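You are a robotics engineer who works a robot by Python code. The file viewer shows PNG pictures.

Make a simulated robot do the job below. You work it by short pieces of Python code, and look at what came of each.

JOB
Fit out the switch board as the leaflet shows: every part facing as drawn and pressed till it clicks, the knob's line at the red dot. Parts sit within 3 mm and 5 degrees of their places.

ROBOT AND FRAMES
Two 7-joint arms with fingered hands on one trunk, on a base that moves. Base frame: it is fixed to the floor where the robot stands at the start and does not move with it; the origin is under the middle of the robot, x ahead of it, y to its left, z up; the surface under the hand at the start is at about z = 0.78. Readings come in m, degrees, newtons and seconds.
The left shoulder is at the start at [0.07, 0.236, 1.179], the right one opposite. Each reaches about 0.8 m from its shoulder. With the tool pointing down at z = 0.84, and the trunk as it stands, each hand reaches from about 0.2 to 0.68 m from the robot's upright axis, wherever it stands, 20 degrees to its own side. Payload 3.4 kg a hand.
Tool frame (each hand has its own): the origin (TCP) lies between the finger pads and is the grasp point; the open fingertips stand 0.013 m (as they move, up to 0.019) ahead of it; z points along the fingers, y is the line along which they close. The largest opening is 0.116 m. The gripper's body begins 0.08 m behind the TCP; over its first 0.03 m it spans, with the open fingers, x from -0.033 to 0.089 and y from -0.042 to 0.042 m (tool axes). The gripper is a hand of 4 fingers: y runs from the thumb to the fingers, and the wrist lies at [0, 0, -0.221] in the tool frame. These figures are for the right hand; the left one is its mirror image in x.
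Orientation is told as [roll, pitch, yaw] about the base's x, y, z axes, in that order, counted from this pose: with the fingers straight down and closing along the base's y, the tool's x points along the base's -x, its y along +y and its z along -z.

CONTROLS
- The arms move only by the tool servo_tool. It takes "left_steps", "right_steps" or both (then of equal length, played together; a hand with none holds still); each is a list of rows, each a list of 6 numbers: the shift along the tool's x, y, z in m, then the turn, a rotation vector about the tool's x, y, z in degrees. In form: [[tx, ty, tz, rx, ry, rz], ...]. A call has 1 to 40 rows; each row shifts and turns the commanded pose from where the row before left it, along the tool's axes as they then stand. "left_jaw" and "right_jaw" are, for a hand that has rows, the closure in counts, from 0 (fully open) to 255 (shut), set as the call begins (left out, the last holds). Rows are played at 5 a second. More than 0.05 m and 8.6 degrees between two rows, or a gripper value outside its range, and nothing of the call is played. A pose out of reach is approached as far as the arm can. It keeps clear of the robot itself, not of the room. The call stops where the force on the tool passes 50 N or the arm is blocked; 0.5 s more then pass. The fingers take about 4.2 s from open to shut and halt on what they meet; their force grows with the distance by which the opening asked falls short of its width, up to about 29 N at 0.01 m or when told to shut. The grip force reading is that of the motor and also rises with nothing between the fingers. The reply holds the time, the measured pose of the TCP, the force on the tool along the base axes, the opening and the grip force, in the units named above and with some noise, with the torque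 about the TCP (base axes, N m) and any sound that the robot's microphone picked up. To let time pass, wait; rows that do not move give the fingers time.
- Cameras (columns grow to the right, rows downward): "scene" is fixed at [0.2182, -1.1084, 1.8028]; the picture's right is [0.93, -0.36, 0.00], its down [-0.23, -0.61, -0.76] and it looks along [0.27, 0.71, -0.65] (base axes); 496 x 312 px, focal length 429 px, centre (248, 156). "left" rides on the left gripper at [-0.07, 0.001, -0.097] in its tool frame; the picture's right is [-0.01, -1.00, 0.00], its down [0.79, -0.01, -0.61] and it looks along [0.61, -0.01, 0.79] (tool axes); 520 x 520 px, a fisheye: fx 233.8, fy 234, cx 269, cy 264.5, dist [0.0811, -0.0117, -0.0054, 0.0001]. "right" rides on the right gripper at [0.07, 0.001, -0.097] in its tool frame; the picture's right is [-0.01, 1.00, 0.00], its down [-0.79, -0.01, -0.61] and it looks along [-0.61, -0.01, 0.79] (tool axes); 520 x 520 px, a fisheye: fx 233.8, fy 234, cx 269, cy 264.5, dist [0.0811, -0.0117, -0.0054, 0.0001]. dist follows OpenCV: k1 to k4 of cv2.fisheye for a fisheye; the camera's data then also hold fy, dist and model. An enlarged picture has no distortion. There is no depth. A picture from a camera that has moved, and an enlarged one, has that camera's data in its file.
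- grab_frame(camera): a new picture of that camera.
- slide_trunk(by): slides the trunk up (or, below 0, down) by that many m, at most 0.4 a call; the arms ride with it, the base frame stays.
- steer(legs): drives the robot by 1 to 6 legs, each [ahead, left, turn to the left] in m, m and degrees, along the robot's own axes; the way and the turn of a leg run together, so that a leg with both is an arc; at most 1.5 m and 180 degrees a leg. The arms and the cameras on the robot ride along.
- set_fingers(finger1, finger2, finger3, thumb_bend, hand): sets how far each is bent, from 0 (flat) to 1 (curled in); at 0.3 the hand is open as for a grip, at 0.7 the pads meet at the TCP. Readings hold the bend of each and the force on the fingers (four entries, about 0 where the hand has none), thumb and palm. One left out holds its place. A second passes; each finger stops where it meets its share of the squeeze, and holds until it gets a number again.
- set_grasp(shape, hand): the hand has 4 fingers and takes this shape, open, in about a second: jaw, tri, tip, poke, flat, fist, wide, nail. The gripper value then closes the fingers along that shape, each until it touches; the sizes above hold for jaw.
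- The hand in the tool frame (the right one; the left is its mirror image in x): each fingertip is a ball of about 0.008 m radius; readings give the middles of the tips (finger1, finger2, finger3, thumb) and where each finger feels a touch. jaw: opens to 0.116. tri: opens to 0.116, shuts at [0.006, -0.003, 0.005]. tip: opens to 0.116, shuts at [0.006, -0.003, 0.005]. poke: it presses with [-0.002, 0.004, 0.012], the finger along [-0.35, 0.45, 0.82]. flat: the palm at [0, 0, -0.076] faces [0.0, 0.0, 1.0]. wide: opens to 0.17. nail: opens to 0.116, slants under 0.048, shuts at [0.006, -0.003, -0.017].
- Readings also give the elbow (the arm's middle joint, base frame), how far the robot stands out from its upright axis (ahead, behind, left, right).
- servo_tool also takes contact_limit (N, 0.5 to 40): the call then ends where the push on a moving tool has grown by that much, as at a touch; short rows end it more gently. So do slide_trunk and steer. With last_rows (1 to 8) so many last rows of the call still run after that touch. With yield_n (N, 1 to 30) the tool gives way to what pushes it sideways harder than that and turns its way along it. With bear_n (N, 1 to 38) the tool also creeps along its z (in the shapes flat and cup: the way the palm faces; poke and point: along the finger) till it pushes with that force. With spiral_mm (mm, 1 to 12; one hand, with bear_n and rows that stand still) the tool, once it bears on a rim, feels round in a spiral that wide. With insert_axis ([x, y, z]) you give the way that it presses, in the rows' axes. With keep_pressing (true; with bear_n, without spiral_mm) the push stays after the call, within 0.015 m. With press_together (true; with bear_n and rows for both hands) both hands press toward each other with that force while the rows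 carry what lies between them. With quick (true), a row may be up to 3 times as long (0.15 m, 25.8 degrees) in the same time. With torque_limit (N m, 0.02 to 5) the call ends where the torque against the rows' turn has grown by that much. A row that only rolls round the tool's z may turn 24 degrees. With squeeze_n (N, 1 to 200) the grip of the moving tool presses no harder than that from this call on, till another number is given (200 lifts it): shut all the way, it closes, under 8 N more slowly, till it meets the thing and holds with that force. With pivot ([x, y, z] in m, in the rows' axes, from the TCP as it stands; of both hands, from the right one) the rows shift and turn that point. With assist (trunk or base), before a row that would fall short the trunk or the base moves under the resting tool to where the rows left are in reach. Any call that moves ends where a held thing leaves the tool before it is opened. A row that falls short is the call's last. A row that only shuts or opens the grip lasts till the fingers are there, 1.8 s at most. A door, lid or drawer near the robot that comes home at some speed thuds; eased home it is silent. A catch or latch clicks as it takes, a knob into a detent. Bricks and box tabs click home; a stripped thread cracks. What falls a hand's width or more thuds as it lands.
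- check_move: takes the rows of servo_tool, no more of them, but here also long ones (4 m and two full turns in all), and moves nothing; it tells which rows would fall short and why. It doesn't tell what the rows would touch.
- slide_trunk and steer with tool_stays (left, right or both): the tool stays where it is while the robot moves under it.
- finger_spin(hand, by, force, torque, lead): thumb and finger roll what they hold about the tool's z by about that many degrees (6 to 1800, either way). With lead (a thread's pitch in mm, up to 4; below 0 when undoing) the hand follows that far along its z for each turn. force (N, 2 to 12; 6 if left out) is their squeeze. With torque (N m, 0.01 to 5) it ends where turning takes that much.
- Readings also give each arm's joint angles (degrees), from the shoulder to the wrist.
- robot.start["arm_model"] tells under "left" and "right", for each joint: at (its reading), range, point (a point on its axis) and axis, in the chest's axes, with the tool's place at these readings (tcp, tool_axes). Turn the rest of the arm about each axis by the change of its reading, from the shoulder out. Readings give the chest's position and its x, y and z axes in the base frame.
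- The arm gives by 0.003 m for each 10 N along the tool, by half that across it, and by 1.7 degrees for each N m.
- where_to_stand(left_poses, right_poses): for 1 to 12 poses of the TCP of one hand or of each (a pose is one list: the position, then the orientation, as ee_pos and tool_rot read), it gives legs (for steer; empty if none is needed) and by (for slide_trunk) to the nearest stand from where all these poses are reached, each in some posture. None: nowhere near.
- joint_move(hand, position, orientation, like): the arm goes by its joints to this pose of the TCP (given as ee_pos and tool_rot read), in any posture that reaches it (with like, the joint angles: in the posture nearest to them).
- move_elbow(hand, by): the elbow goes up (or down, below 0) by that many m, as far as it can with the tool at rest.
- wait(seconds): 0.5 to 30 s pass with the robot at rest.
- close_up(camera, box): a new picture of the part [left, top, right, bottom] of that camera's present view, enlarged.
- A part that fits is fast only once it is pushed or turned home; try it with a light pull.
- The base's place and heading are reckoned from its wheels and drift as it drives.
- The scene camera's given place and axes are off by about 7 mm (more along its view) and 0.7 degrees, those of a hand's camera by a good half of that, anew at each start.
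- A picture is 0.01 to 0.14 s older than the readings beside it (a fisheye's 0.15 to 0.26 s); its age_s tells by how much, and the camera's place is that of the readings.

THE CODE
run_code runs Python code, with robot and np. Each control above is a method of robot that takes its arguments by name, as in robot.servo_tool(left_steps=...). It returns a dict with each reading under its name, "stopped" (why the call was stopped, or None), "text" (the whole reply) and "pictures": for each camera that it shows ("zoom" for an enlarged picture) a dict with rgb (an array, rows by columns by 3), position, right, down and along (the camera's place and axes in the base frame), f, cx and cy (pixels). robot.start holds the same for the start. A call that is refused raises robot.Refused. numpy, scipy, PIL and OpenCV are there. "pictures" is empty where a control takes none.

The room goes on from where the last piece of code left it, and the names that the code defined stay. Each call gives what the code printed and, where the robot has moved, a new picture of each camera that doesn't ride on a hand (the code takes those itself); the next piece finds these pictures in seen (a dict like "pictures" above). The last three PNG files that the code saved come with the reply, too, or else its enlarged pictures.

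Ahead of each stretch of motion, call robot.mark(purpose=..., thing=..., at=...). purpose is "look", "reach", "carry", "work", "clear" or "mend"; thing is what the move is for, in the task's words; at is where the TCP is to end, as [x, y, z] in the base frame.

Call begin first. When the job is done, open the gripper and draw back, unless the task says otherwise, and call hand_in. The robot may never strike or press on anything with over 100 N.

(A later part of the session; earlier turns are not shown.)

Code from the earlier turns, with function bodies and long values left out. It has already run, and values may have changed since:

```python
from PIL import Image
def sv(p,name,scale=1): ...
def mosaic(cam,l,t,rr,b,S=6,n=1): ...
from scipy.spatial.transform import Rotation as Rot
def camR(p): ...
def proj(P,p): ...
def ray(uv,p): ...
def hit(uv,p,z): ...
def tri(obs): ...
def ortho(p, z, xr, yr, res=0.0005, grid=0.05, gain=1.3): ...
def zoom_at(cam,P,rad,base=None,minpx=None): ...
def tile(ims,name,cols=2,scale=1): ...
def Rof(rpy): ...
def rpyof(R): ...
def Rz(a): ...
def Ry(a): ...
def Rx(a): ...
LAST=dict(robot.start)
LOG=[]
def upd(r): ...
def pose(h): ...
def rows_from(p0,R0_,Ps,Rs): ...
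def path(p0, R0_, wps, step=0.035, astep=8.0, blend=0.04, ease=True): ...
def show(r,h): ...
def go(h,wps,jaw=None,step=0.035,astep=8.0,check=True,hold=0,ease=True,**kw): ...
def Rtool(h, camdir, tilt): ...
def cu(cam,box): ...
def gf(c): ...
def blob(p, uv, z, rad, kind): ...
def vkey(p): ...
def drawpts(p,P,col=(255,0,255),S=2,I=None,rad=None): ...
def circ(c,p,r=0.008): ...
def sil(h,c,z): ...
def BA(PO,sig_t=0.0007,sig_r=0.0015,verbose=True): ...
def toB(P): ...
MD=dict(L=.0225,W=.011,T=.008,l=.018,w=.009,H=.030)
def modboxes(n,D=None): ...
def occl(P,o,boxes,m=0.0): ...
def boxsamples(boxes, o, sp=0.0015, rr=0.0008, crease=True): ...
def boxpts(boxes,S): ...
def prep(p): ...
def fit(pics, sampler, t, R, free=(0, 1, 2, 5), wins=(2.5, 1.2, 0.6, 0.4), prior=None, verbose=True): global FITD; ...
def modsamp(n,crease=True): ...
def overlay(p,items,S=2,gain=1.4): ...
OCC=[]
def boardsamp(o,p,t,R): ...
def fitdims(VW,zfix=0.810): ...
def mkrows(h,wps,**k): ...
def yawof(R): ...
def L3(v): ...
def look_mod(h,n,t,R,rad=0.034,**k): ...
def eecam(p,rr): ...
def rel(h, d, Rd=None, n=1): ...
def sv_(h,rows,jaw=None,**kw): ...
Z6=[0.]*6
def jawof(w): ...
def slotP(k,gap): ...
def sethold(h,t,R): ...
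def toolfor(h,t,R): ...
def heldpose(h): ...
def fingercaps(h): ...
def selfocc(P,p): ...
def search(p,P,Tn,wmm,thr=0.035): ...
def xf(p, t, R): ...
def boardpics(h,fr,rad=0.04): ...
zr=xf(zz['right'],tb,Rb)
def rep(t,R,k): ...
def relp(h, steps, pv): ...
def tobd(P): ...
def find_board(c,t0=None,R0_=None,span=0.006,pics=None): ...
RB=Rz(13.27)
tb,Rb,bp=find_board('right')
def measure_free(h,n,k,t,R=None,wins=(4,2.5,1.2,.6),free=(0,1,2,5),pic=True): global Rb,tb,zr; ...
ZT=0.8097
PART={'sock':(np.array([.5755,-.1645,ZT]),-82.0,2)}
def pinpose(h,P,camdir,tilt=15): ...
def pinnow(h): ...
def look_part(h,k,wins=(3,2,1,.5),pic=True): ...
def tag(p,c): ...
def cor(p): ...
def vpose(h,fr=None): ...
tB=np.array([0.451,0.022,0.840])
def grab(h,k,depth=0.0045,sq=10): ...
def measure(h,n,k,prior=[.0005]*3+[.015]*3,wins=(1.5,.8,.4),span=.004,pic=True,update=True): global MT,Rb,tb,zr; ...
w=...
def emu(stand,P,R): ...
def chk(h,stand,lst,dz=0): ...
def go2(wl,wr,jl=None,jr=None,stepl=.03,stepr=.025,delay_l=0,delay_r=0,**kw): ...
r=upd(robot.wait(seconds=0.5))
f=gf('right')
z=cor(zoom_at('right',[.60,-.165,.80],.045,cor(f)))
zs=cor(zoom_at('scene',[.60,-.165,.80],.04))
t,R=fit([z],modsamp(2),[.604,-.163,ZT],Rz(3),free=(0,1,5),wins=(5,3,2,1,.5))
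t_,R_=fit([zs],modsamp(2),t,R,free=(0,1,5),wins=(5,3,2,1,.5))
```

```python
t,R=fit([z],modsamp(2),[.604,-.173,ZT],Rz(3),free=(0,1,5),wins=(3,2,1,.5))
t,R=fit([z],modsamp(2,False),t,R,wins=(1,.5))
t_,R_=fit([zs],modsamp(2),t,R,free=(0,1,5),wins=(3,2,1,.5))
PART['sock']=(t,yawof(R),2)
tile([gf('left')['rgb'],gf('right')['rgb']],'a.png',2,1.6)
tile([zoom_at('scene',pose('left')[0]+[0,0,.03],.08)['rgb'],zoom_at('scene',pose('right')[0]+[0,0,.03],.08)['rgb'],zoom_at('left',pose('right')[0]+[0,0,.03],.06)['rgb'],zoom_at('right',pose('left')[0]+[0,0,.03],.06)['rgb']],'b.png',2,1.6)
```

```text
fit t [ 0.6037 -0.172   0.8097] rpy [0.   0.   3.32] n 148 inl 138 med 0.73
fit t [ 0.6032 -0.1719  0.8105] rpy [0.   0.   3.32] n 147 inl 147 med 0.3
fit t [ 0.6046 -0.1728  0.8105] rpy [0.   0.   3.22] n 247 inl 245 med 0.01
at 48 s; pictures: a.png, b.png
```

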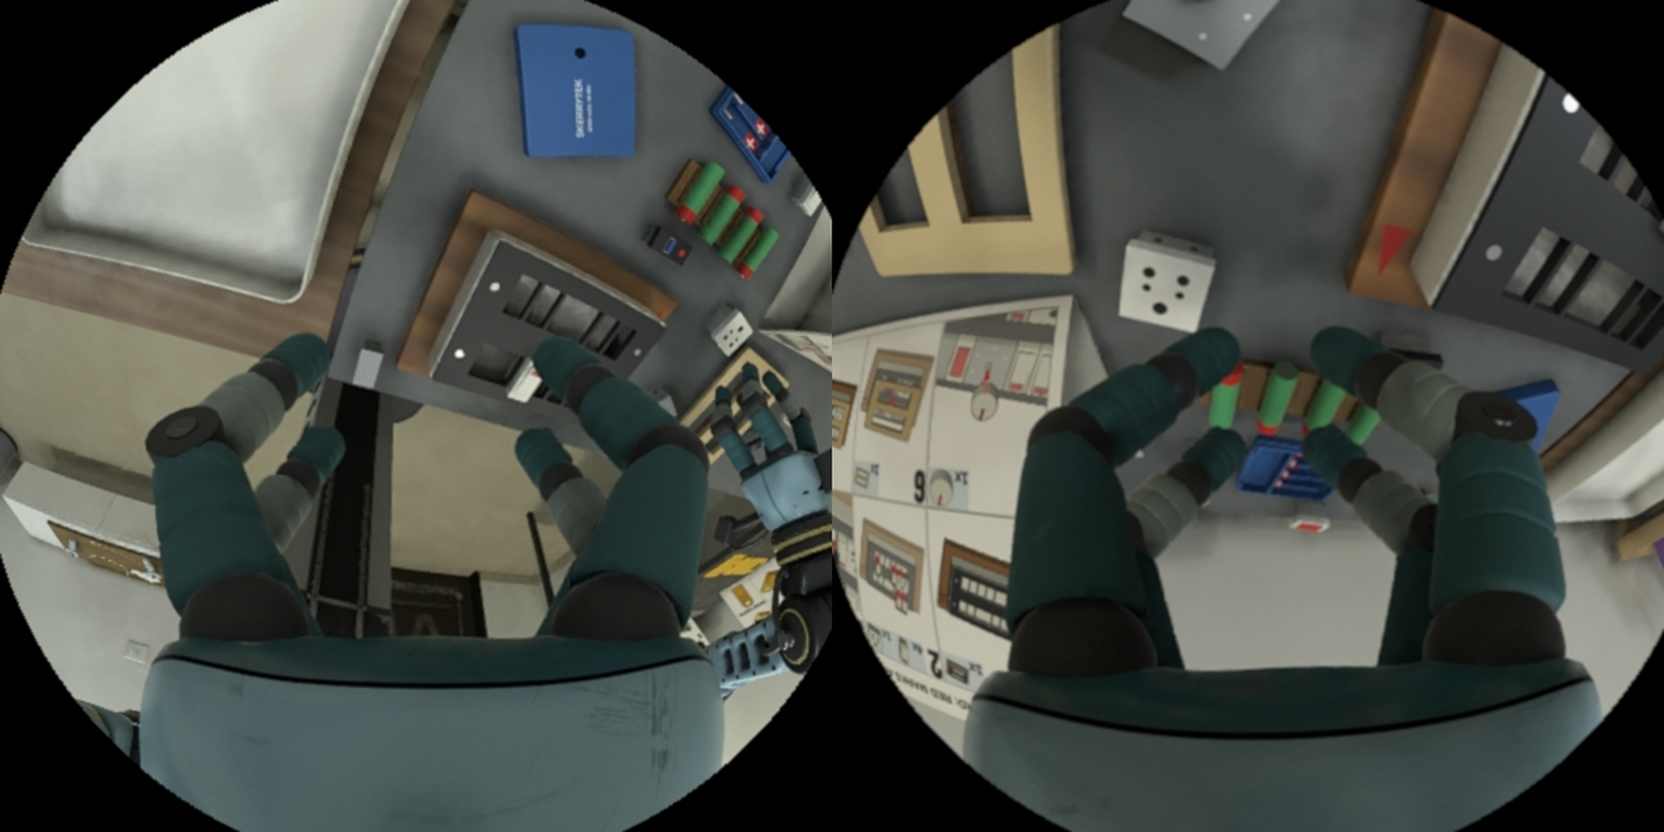

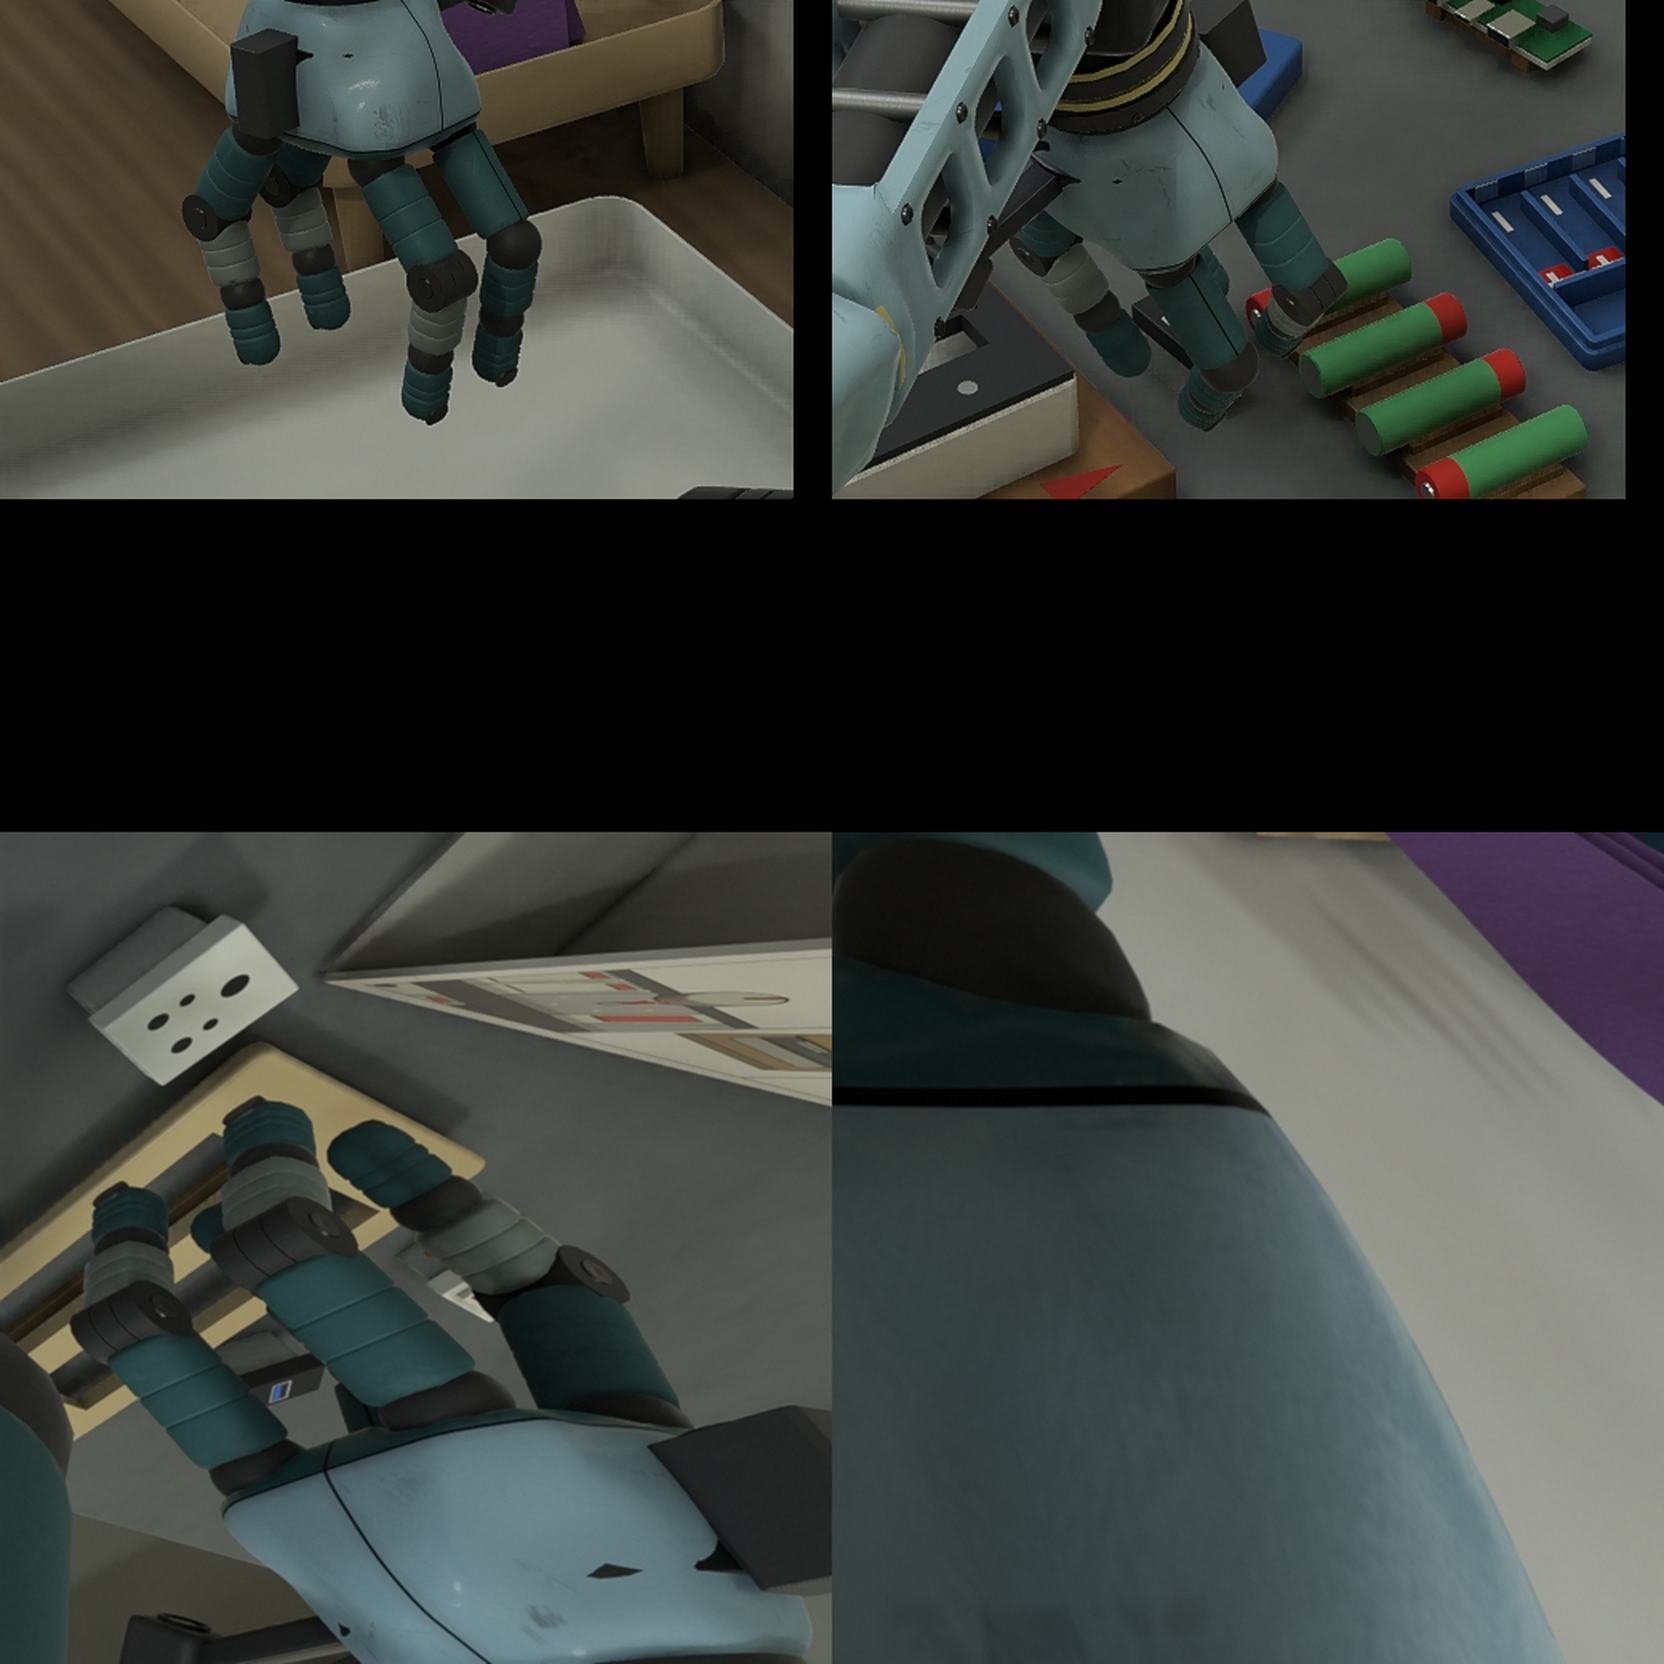

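```python
PIN1={'right':np.array([0.019,0,0.005]),'left':np.array([-0.019,0,0.005])};PIN4=np.array([0,0,0.005])
PIN=dict(PIN1);PIN['right']=PIN4
t,yw,n=PART['sock']
w=[pinpose('right',t+[-.005,.005,.06],yw+270,0),pinpose('right',t+[0,0,.012],yw+270,0)]
robot.mark(purpose='mend',thing='socket',at=L3(w[-1][0]-[0,0,0.016]))
r=go2([(np.array([.50,.29,.99]),Rtool('left',92,15))],w,jr=jawof(.058))
t,R=look_part('right','sock')
```

```text
t=52.2 left pos [0.498, 0.2902, 0.9897] rot [0.1, 15.1, 91.9] F [-0.4, 0.1, -0.5] w 0.0633 g 0.0 | stopped: None {"left joints allow a turn about the tool's z of": [200.0, -140.0], "right joints allow a turn about the tool's z of": [150.0, -200.0]}
t=52.2 right pos [0.6026, -0.1732, 0.8272] rot [0.1, 0.2, 93.2] F [-0.4, 0.4, 0.0] w 0.0570 g 0.1 | stopped: None {"left joints allow a turn about the tool's z of": [200.0, -140.0], "right joints allow a turn about the tool's z of": [150.0, -200.0]}
fit t [ 0.6033 -0.1721  0.8103] rpy [0.   0.   3.43] n 208 inl 203 med 0.02
pinch in part frame (mm): [-0.7507 -1.0643 11.8618] axis [-1.      0.0041  0.0017]
at 52 s; pictures: scene, a.png
```

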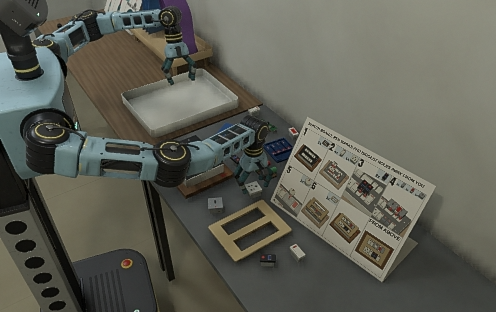

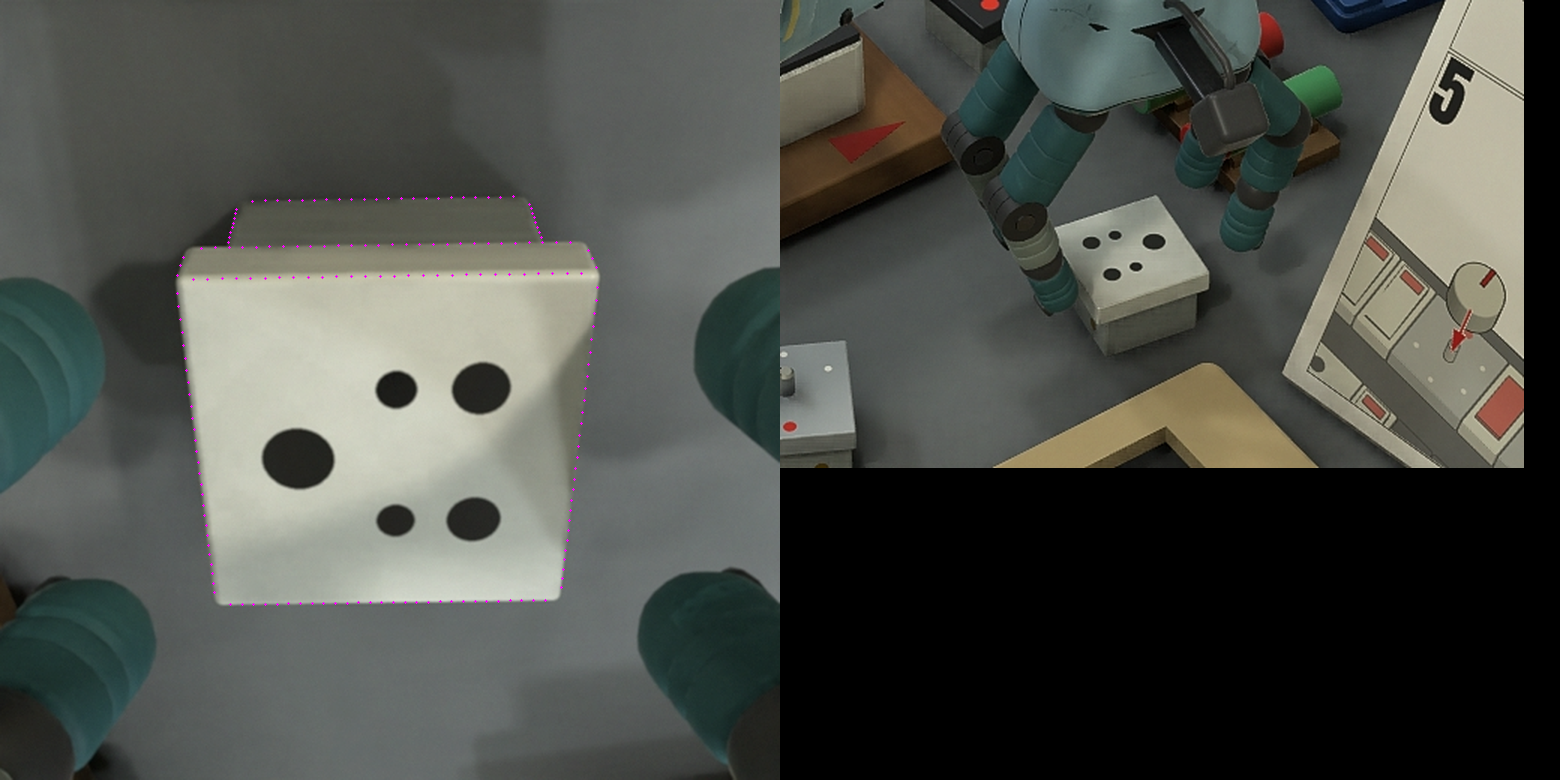

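```python
def lower(h,k,depth=0.0043):
    t,yw,n=PART[k];d=t+[0,0,-depth]-pinnow(h)
    r=sv_(h,relp(h,[(d*[1,1,.45],[0,0,0]),(d*[1,1,.85],[0,0,0]),(d,[0,0,0])],t))
    t,R=look_part(h,k,wins=(2,1,.5));return R.T@(pinnow(h)-t)*1000
def close(h,k,sq):
    r=sv_(h,[Z6],jaw=255,squeeze_n=sq)
    print(r[h+'_fingertips'],r[h+'_finger forces'])
    t,R=look_part(h,k,wins=(2,1,.5));sethold(h,t,R);return t,R
e=lower('right','sock')
if abs(e[1])<1.3 and abs(e[2]+4.3)<1.6:
    t,R=close('right','sock',10)
```

```text
t=53.1 right pos [0.6042, -0.1714, 0.8109] rot [0.2, 0.2, 93.2] F [0.6, 0.4, -0.4] w 0.0570 g 0.1 | stopped: None {"right joints allow a turn about the tool's z of": [150.0, -190.0]}
fit t [ 0.6044 -0.1725  0.8083] rpy [0.   0.   3.44] n 209 inl 199 med 0.02
pinch in part frame (mm): [-0.1099  1.0645 -2.3966] axis [-1.      0.0042  0.0035]
at 53 s; pictures: scene, a.png
```

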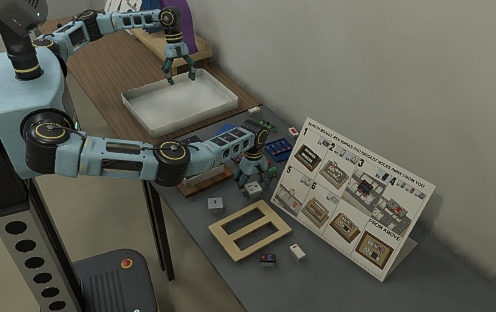

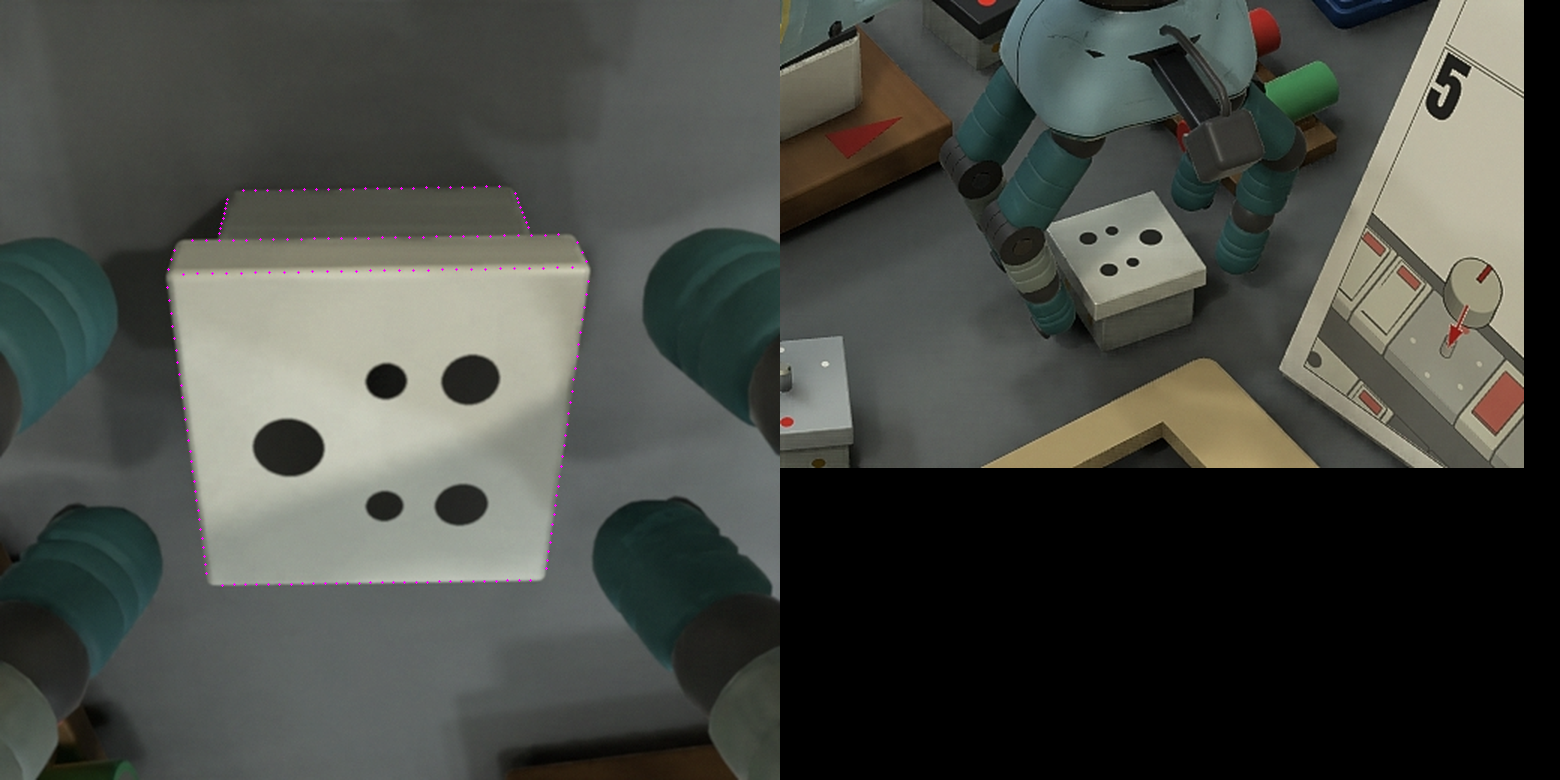

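```python
def close(h,k,sq,d=None):
    rows=[Z6] if d is None else rel(h,d)+[Z6]*5
    r=sv_(h,rows,jaw=255,squeeze_n=sq)
    print(r[h+'_fingertips'],r[h+'_finger forces'])
    t,R=look_part(h,k,wins=(2,1,.5));sethold(h,t,R);return t,R
t,R=close('right','sock',10,[0,0,-.001])
```

```text
t=55.3 right pos [0.6041, -0.17, 0.8091] rot [0.1, 0.2, 93.2] F [-0.2, 0.1, -0.7] w 0.0400 g 10.2 | stopped: None {'left_mean force': [0.0, 0.29, -0.14], 'right_mean force': [0.09, 0.15, 0.07], 'right_touch': [[0.0186, 0.0228, 0.0053], [-0.0189, 0.0226, 0.0048], [-0.0189, -0.022, 0.0043], [0.0181, -0.0223, 0.0037]], "right joints allow a turn about the tool's z of": [150.0, -190.0]}
[[0.0192, 0.028, 0.005], [-0.0196, 0.028, 0.0052], [-0.0196, -0.0276, 0.0039], [0.0177, -0.0269, 0.0042]] [8.5, 8.5, 8.3, 0.1, 8.7, 0.1]
fit t [ 0.6038 -0.172   0.8095] rpy [0.   0.   3.02] n 168 inl 160 med 0.09
pinch in part frame (mm): [ 0.4091  2.0023 -5.374 ] axis [-1.     -0.0031  0.0017]
at 55 s; pictures: scene, a.png
```

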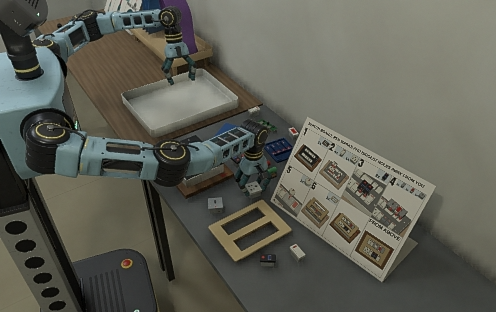

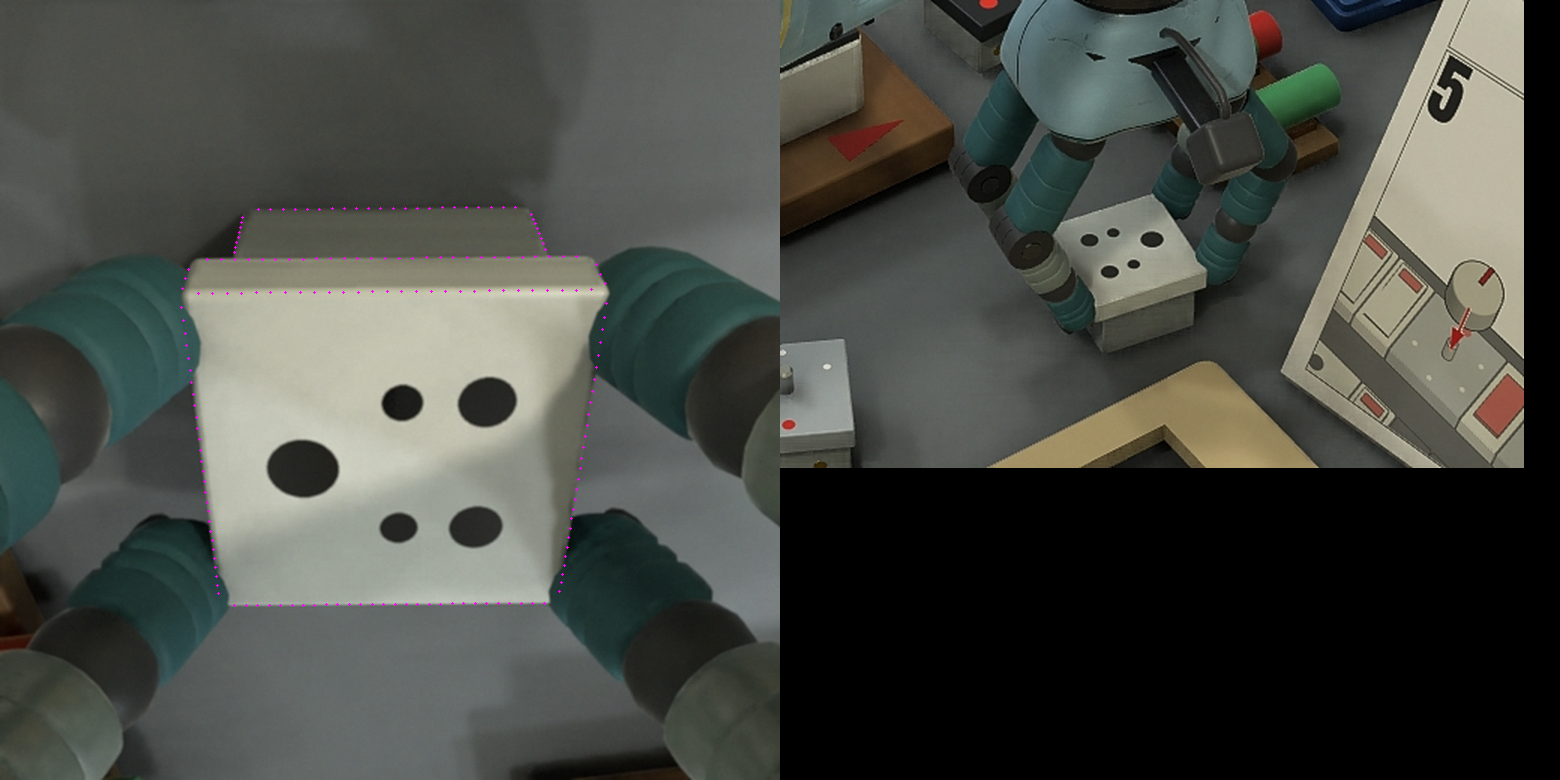

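```python
def inhand(h,n,update=False):
    t2,R2=heldpose(h);z=cor(zoom_at(h,t2-[0,0,.014],0.04 if n==1 else 0.047,cor(gf(h))))
    t,R=fit([z],modsamp(n,False),t2,R2,free=range(6),wins=(2,1,.5),prior=[.001]*3+[.05]*3,verbose=False)
    d=R2.T@(t-t2)*1000;a=Rot.from_matrix(R2.T@R).as_rotvec(degrees=True);print('in-hand change mm',d,'deg',a,LAST[h+'_finger forces'])
    if update: sethold(h,t,R)
    tile([overlay(z,[(modsamp(n),t,R)],1.5)],'a.png',1)
    return np.abs(d).max()<1.5 and np.abs(a).max()<3 and LAST[h+'_grasp_force']>2
T=slotP('N1',0.015)
w=[toolfor('right',t+[-.005,0.005,0.07],R),toolfor('right',t+[-.04,0.05,0.105],Rz(5)),toolfor('right',T+[0,0,0.025],RB),toolfor('right',T,RB)]
robot.mark(purpose='carry',thing='socket',at=L3(w[-1][0]-[0,0,0.027]))
r=sv_('right',rel('right',[0,0,.012],n=2),squeeze_n=10)
if inhand('right',2):
    r=go('right',w,step=0.022,squeeze_n=10)
    t,R=measure('right',2,'N1')
```

```text
t=56.2 right pos [0.6038, -0.1711, 0.8221] rot [0.1, 0.2, 93.2] F [-0.1, -1.2, -0.3] w 0.0400 g 10.0 | stopped: None {'right_touch': [[0.0191, 0.0227, 0.0052], [-0.0194, 0.0222, 0.0053], [-0.0191, -0.0225, 0.0044], [0.0172, -0.0222, 0.0034]], "right joints allow a turn about the tool's z of": [150.0, -190.0]}
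in-hand change mm [-0.0599 -0.0687  0.001 ] deg [ 0.1457 -0.2587 -0.234 ] [8.4, 8.5, 8.3, 0.0, 8.7, 0.0]
t=60.4 right pos [0.406, 0.0603, 0.8842] rot [0.2, 0.0, 103.6] F [0.4, 0.1, -0.7] w 0.0400 g 9.9 | stopped: None {'right_touch': [[0.019, 0.0228, 0.0053], [-0.0191, 0.0233, 0.0051], [-0.0185, -0.022, 0.0041], [0.0175, -0.0223, 0.0039]], "right joints allow a turn about the tool's z of": [120.0, -240.0]}
fit t [0.4507 0.021  0.8383] rpy [ 0.01 -0.11 13.24] n 429 inl 375 med 0.74
   bottom off slot (mm) [ 0.0849  0.9489 17.3175] rot [0.1882 0.2094 0.1846]
fit t [0.4064 0.0591 0.8865] rpy [ 0.18 -0.24 13.09] n 160 inl 157 med 0.14
   bottom off slot (mm) [ 0.2573  0.7981 17.4542] rot [ 0.1756 -0.2414 -0.1747]
at 60 s; pictures: scene, a.png
```

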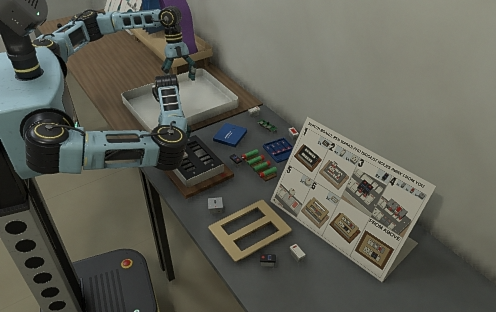

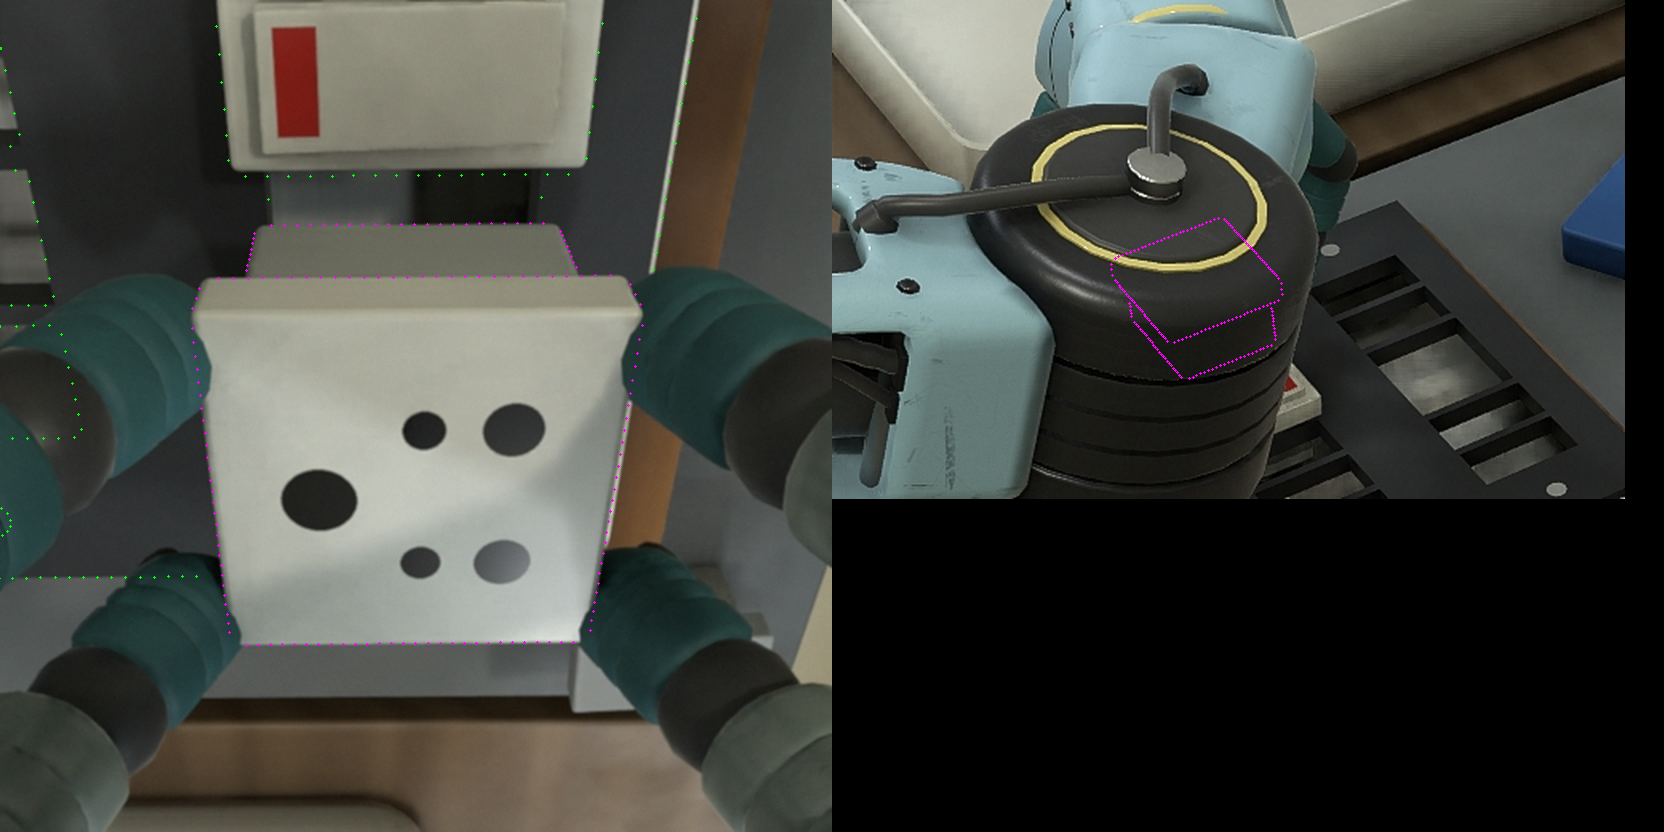

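```python
def descend(h,k,gap,lim=None,gain=1.0,**kw):
    t,R,e=MT;c=-RB@np.array([e[0],e[1],0])*gain;rv=Rot.from_matrix(RB@R.T).as_rotvec(degrees=True);rv=np.where(np.abs(rv)>[.7,.7,.3],rv,0)
    dz=e[2]-gap;n=max(2,int(np.ceil(dz/.005)))
    rows=relp(h,[(c+[0,0,-dz*s],rv) for s in np.linspace(0,1,n+1)[1:]],tb+Rb@RB.T@(t-R[:,2]*MD['H']-tB))
    if lim: kw['contact_limit']=lim
    return sv_(h,rows,**kw)
def cross(h,n,k,o=None):
    global MT
    o=o or ('left' if h=='right' else 'right');t,R,e=MT
    tl,Rl,bp=find_board(o,span=.003);z=xf(cor(zoom_at(o,t-[0,0,.018],.04,cor(gf(o)))),tl,Rl)
    def sm(oo,p,t,R):
        P,T,w=modsamp(n,False)(oo,p,t,R);ok=(P@R.T+t)[:,2]>tB[2]+.001;return P[ok],T[ok],w[ok]
    t2,R2=fit([zr,z],sm,t,R,free=(0,1,2),wins=(1,.6,.4));rep(t2,R2,k)
    tile([overlay(zr,[(sm,t2,R2),(boardsamp,tB,RB)],1.6),overlay(z,[(sm,t2,R2),(boardsamp,tB,RB)],1.6)],'a.png')
    return t2,R2
r=descend('right','N1',0.003)
t,R=measure('right',2,'N1');cross('right',2,'N1')
```

```text
t=61.5 right pos [0.4056, 0.058, 0.8688] rot [0.2, 0.0, 103.6] F [0.5, -0.4, -0.2] w 0.0400 g 9.7 | stopped: None {'right_touch': [[0.0193, 0.023, 0.0051], [-0.0188, 0.0225, 0.005], [-0.0187, -0.0211, 0.0046], [0.0181, -0.0219, 0.0045]], "right joints allow a turn about the tool's z of": [120.0, -240.0]}
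fit t [0.4498 0.0211 0.839 ] rpy [ 0.13 -0.62 13.37] n 428 inl 411 med 0.5
   bottom off slot (mm) [ 0.2444 -1.5907  1.606 ] rot [ 0.0507  0.2671 -0.3103]
fit t [0.4072 0.0568 0.8706] rpy [ 0.27  0.28 12.92] n 136 inl 136 med 0.03
   bottom off slot (mm) [ 0.2732 -1.5125  1.6112] rot [ 0.2661  0.2809 -0.349 ]
fit t [0.4508 0.023  0.8385] rpy [ 0.03 -0.12 13.38] n 1862 inl 1729 med 0.04
fit t [0.4073 0.0567 0.8708] rpy [ 0.27  0.28 12.92] n 145 inl 119 med 0.07
   bottom off slot (mm) [ 0.2779 -1.6166  1.7678] rot [ 0.2661  0.2809 -0.349 ]
at 61 s; pictures: scene, a.png
```

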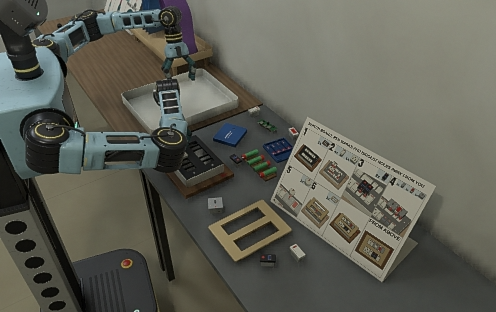

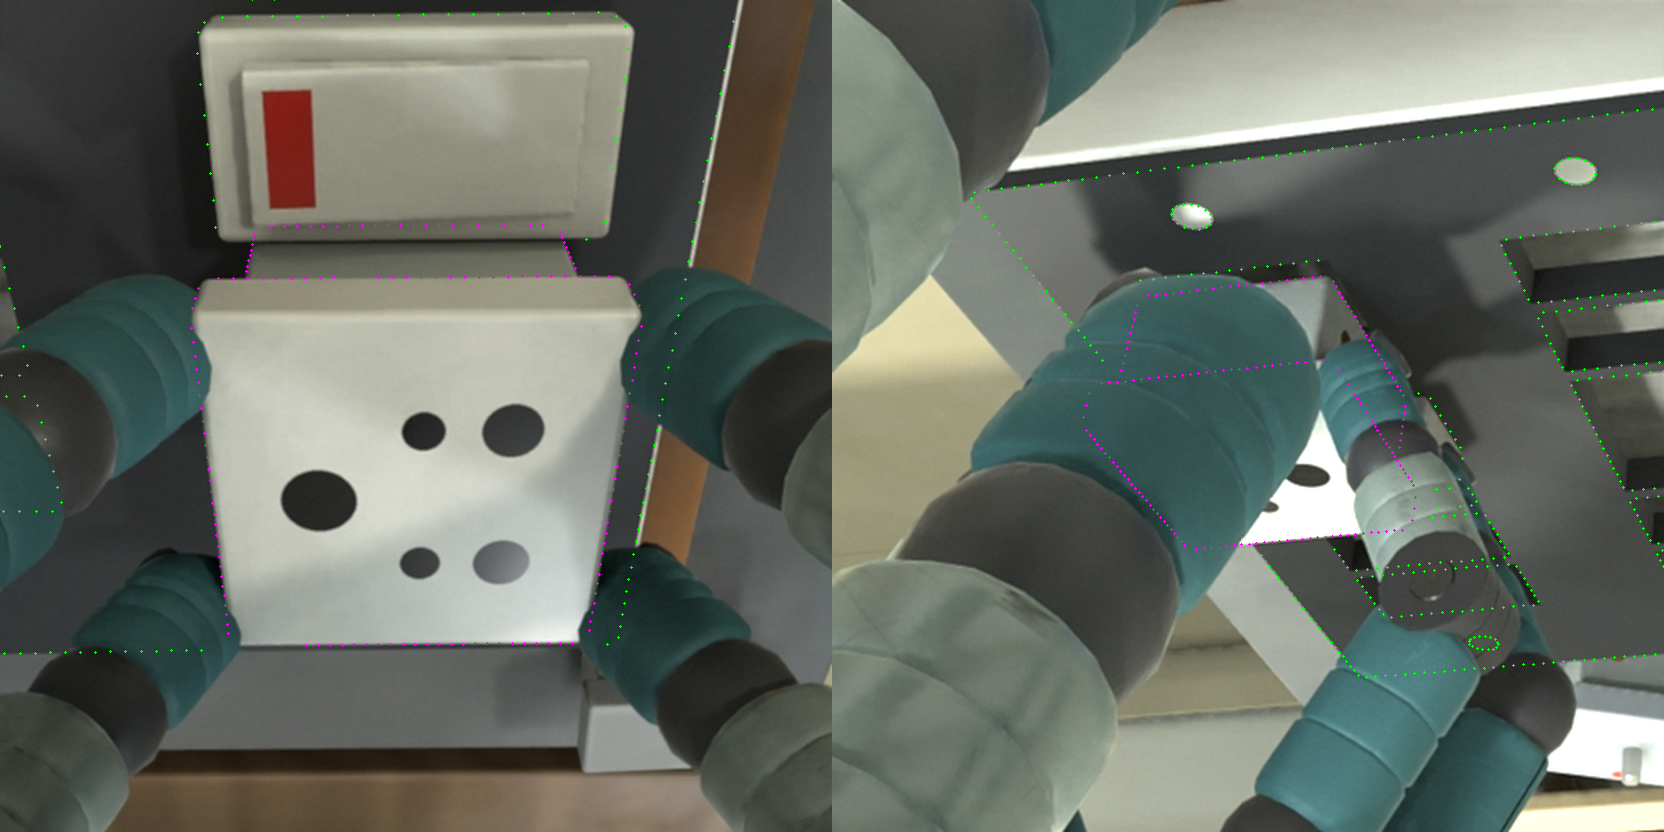

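```python
def insert(h,k,depth=0.0125,gain=0.85,lim=6):
    t,R,e=MT;c=-RB@np.array([e[0],e[1],0])*gain;rv=Rot.from_matrix(RB@R.T).as_rotvec(degrees=True);rv=np.where(np.abs(rv)>[.7,.7,.3],rv,0)
    zs=[g for g in (0.0015,-.0005,-.0025,-.0055,-.009) if g<e[2]+.0005]+[-depth]
    rows=relp(h,[(c+[0,0,min(0,g-e[2])],rv) for g in zs],tb+Rb@RB.T@(t-R[:,2]*MD['H']-tB))
    return sv_(h,rows,contact_limit=lim)
r=insert('right','N1')
t,R=measure('right',2,'N1')
```

```text
t=63.1 right pos [0.406, 0.0618, 0.8554] rot [0.0, 0.5, 103.9] F [2.1, 0.5, -0.1] w 0.0404 g 9.7 | stopped: None {'right_touch': [[0.0198, 0.0231, 0.005], [-0.0186, 0.0218, 0.0044], [-0.0192, -0.0226, 0.0054], [0.0184, -0.021, 0.0049]], "right joints allow a turn about the tool's z of": [120.0, -240.0]}
fit t [0.4516 0.0228 0.8387] rpy [-0.03 -0.06 13.22] n 498 inl 453 med 0.62
   bottom off slot (mm) [ -0.6788   0.5489 -11.7606] rot [-0.0652 -0.4803  0.1061]
fit t [0.4057 0.0587 0.8575] rpy [-0.32 -0.34 13.44] n 100 inl 99 med 0.07
   bottom off slot (mm) [ -0.4903   0.3893 -11.4947] rot [-0.3185 -0.3406  0.1659]
at 63 s; pictures: scene, a.png
```

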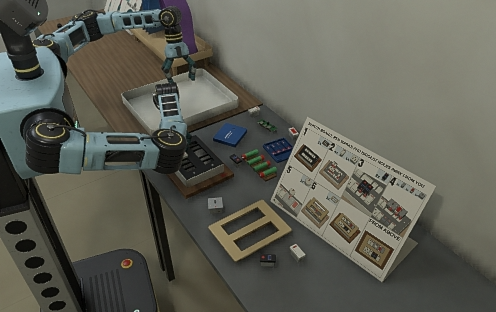

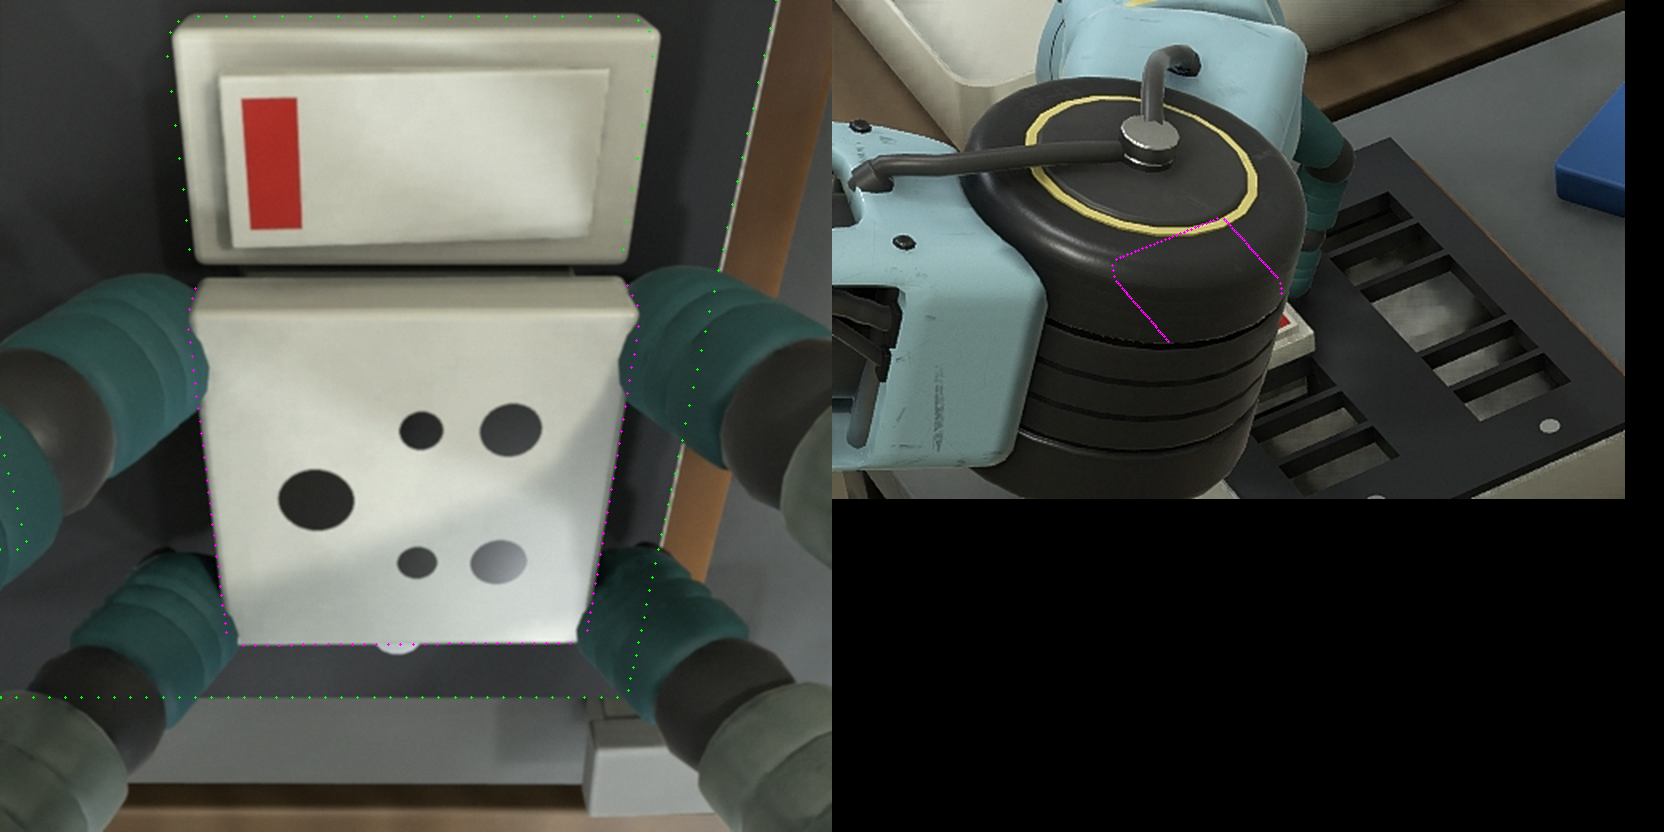

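```python
def press(h,k,opening,off=(0,0),clear=0.0055,lim=22,over=0.0075):
    # let go, lift the tips over the part, draw them in, press
    t,R,e=MT;pp=tobd(pinnow(h));top=slotP(k,-.020);cur=max(t[2],top[2]+.008)
    tg=top+RB@np.array([off[0],off[1],0]);tg[2]=cur+.008+clear;d=tg-pp
    robot.mark(purpose='work',thing=THING,at=L3(pose(h)[0]+d-[0,0,tg[2]-top[2]-.006]))
    r=sv_(h,[Z6]+relp(h,[(d*[0,0,.6],[0,0,0]),(d,[0,0,0])],pp),jaw=jawof(0.051))
    dz=tg[2]-(top[2]+.008)+over
    zs=list(np.arange(.005,dz,.003))+[dz]
    r=sv_(h,[Z6],jaw=jawof(opening),squeeze_n=200);print(r[h+'_fingertips'])
    if max(r[h+'_finger forces'])>1: print('touching!');return r
    r=sv_(h,relp(h,[(np.array([0,0,-z]),[0,0,0]) for z in zs],pp)+[Z6],contact_limit=lim)
    print(r[h+'_fingertips'],r[h+'_finger forces']);return r
THING='socket'
r=press('right','N1',0.014,off=(0,.0005),lim=25)
t,R=measure_free('right',2,'N1',slotP('N1',-.019))
```

```text
t=64.8 right pos [0.4046, 0.0587, 0.8733] rot [-0.1, 0.3, 103.9] F [-0.4, -0.2, 0.5] w 0.0504 g 0.1 | stopped: None {"right joints allow a turn about the tool's z of": [120.0, -240.0]}
t=66.3 right pos [0.4046, 0.0588, 0.8733] rot [-0.1, 0.4, 103.9] F [-0.1, 0.2, 0.8] w 0.0135 g 0.1 | stopped: None {'left_mean force': [-0.13, 0.15, -0.05], 'right_mean force': [0.16, 0.12, 0.03], "right joints allow a turn about the tool's z of": [120.0, -240.0]}
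[[0.0191, 0.014, 0.0036], [-0.0195, 0.0143, 0.0044], [-0.0188, -0.0146, 0.004], [0.0177, -0.015, 0.0045]]
t=68.2 right pos [0.4066, 0.0588, 0.861] rot [-0.1, 0.1, 104.0] F [-0.3, -4.0, 21.9] w 0.0159 g 0.0 | stopped: None {'right_touch': [[0.0162, 0.0148, 0.0126], [-0.0176, 0.0156, 0.0121], [-0.018, -0.016, 0.0137], [0.0161, -0.016, 0.0138]], "right joints allow a turn about the tool's z of": [110.0, -240.0], 'heard': 'snap'}
[[0.0191, 0.014, 0.0036], [-0.0189, 0.0156, 0.0039], [-0.0186, -0.0152, 0.0039], [0.0193, -0.0161, 0.0035]] [3.5, 8.3, 4.9, 0.0, 5.2, 0.0]
fit t [0.4501 0.0219 0.8396] rpy [ 0.23 -0.02 13.2 ] n 510 inl 490 med 0.63
top above grid (mm), centred fit: 9.3
fit t [0.4067 0.0586 0.849 ] rpy [ 0.    0.   14.98] n 56 inl 52 med 0.54
   bottom off slot (mm) [  0.2927   0.2354 -20.0432] rot [0.     0.     1.7082]
at 68 s; pictures: scene, a.png
```

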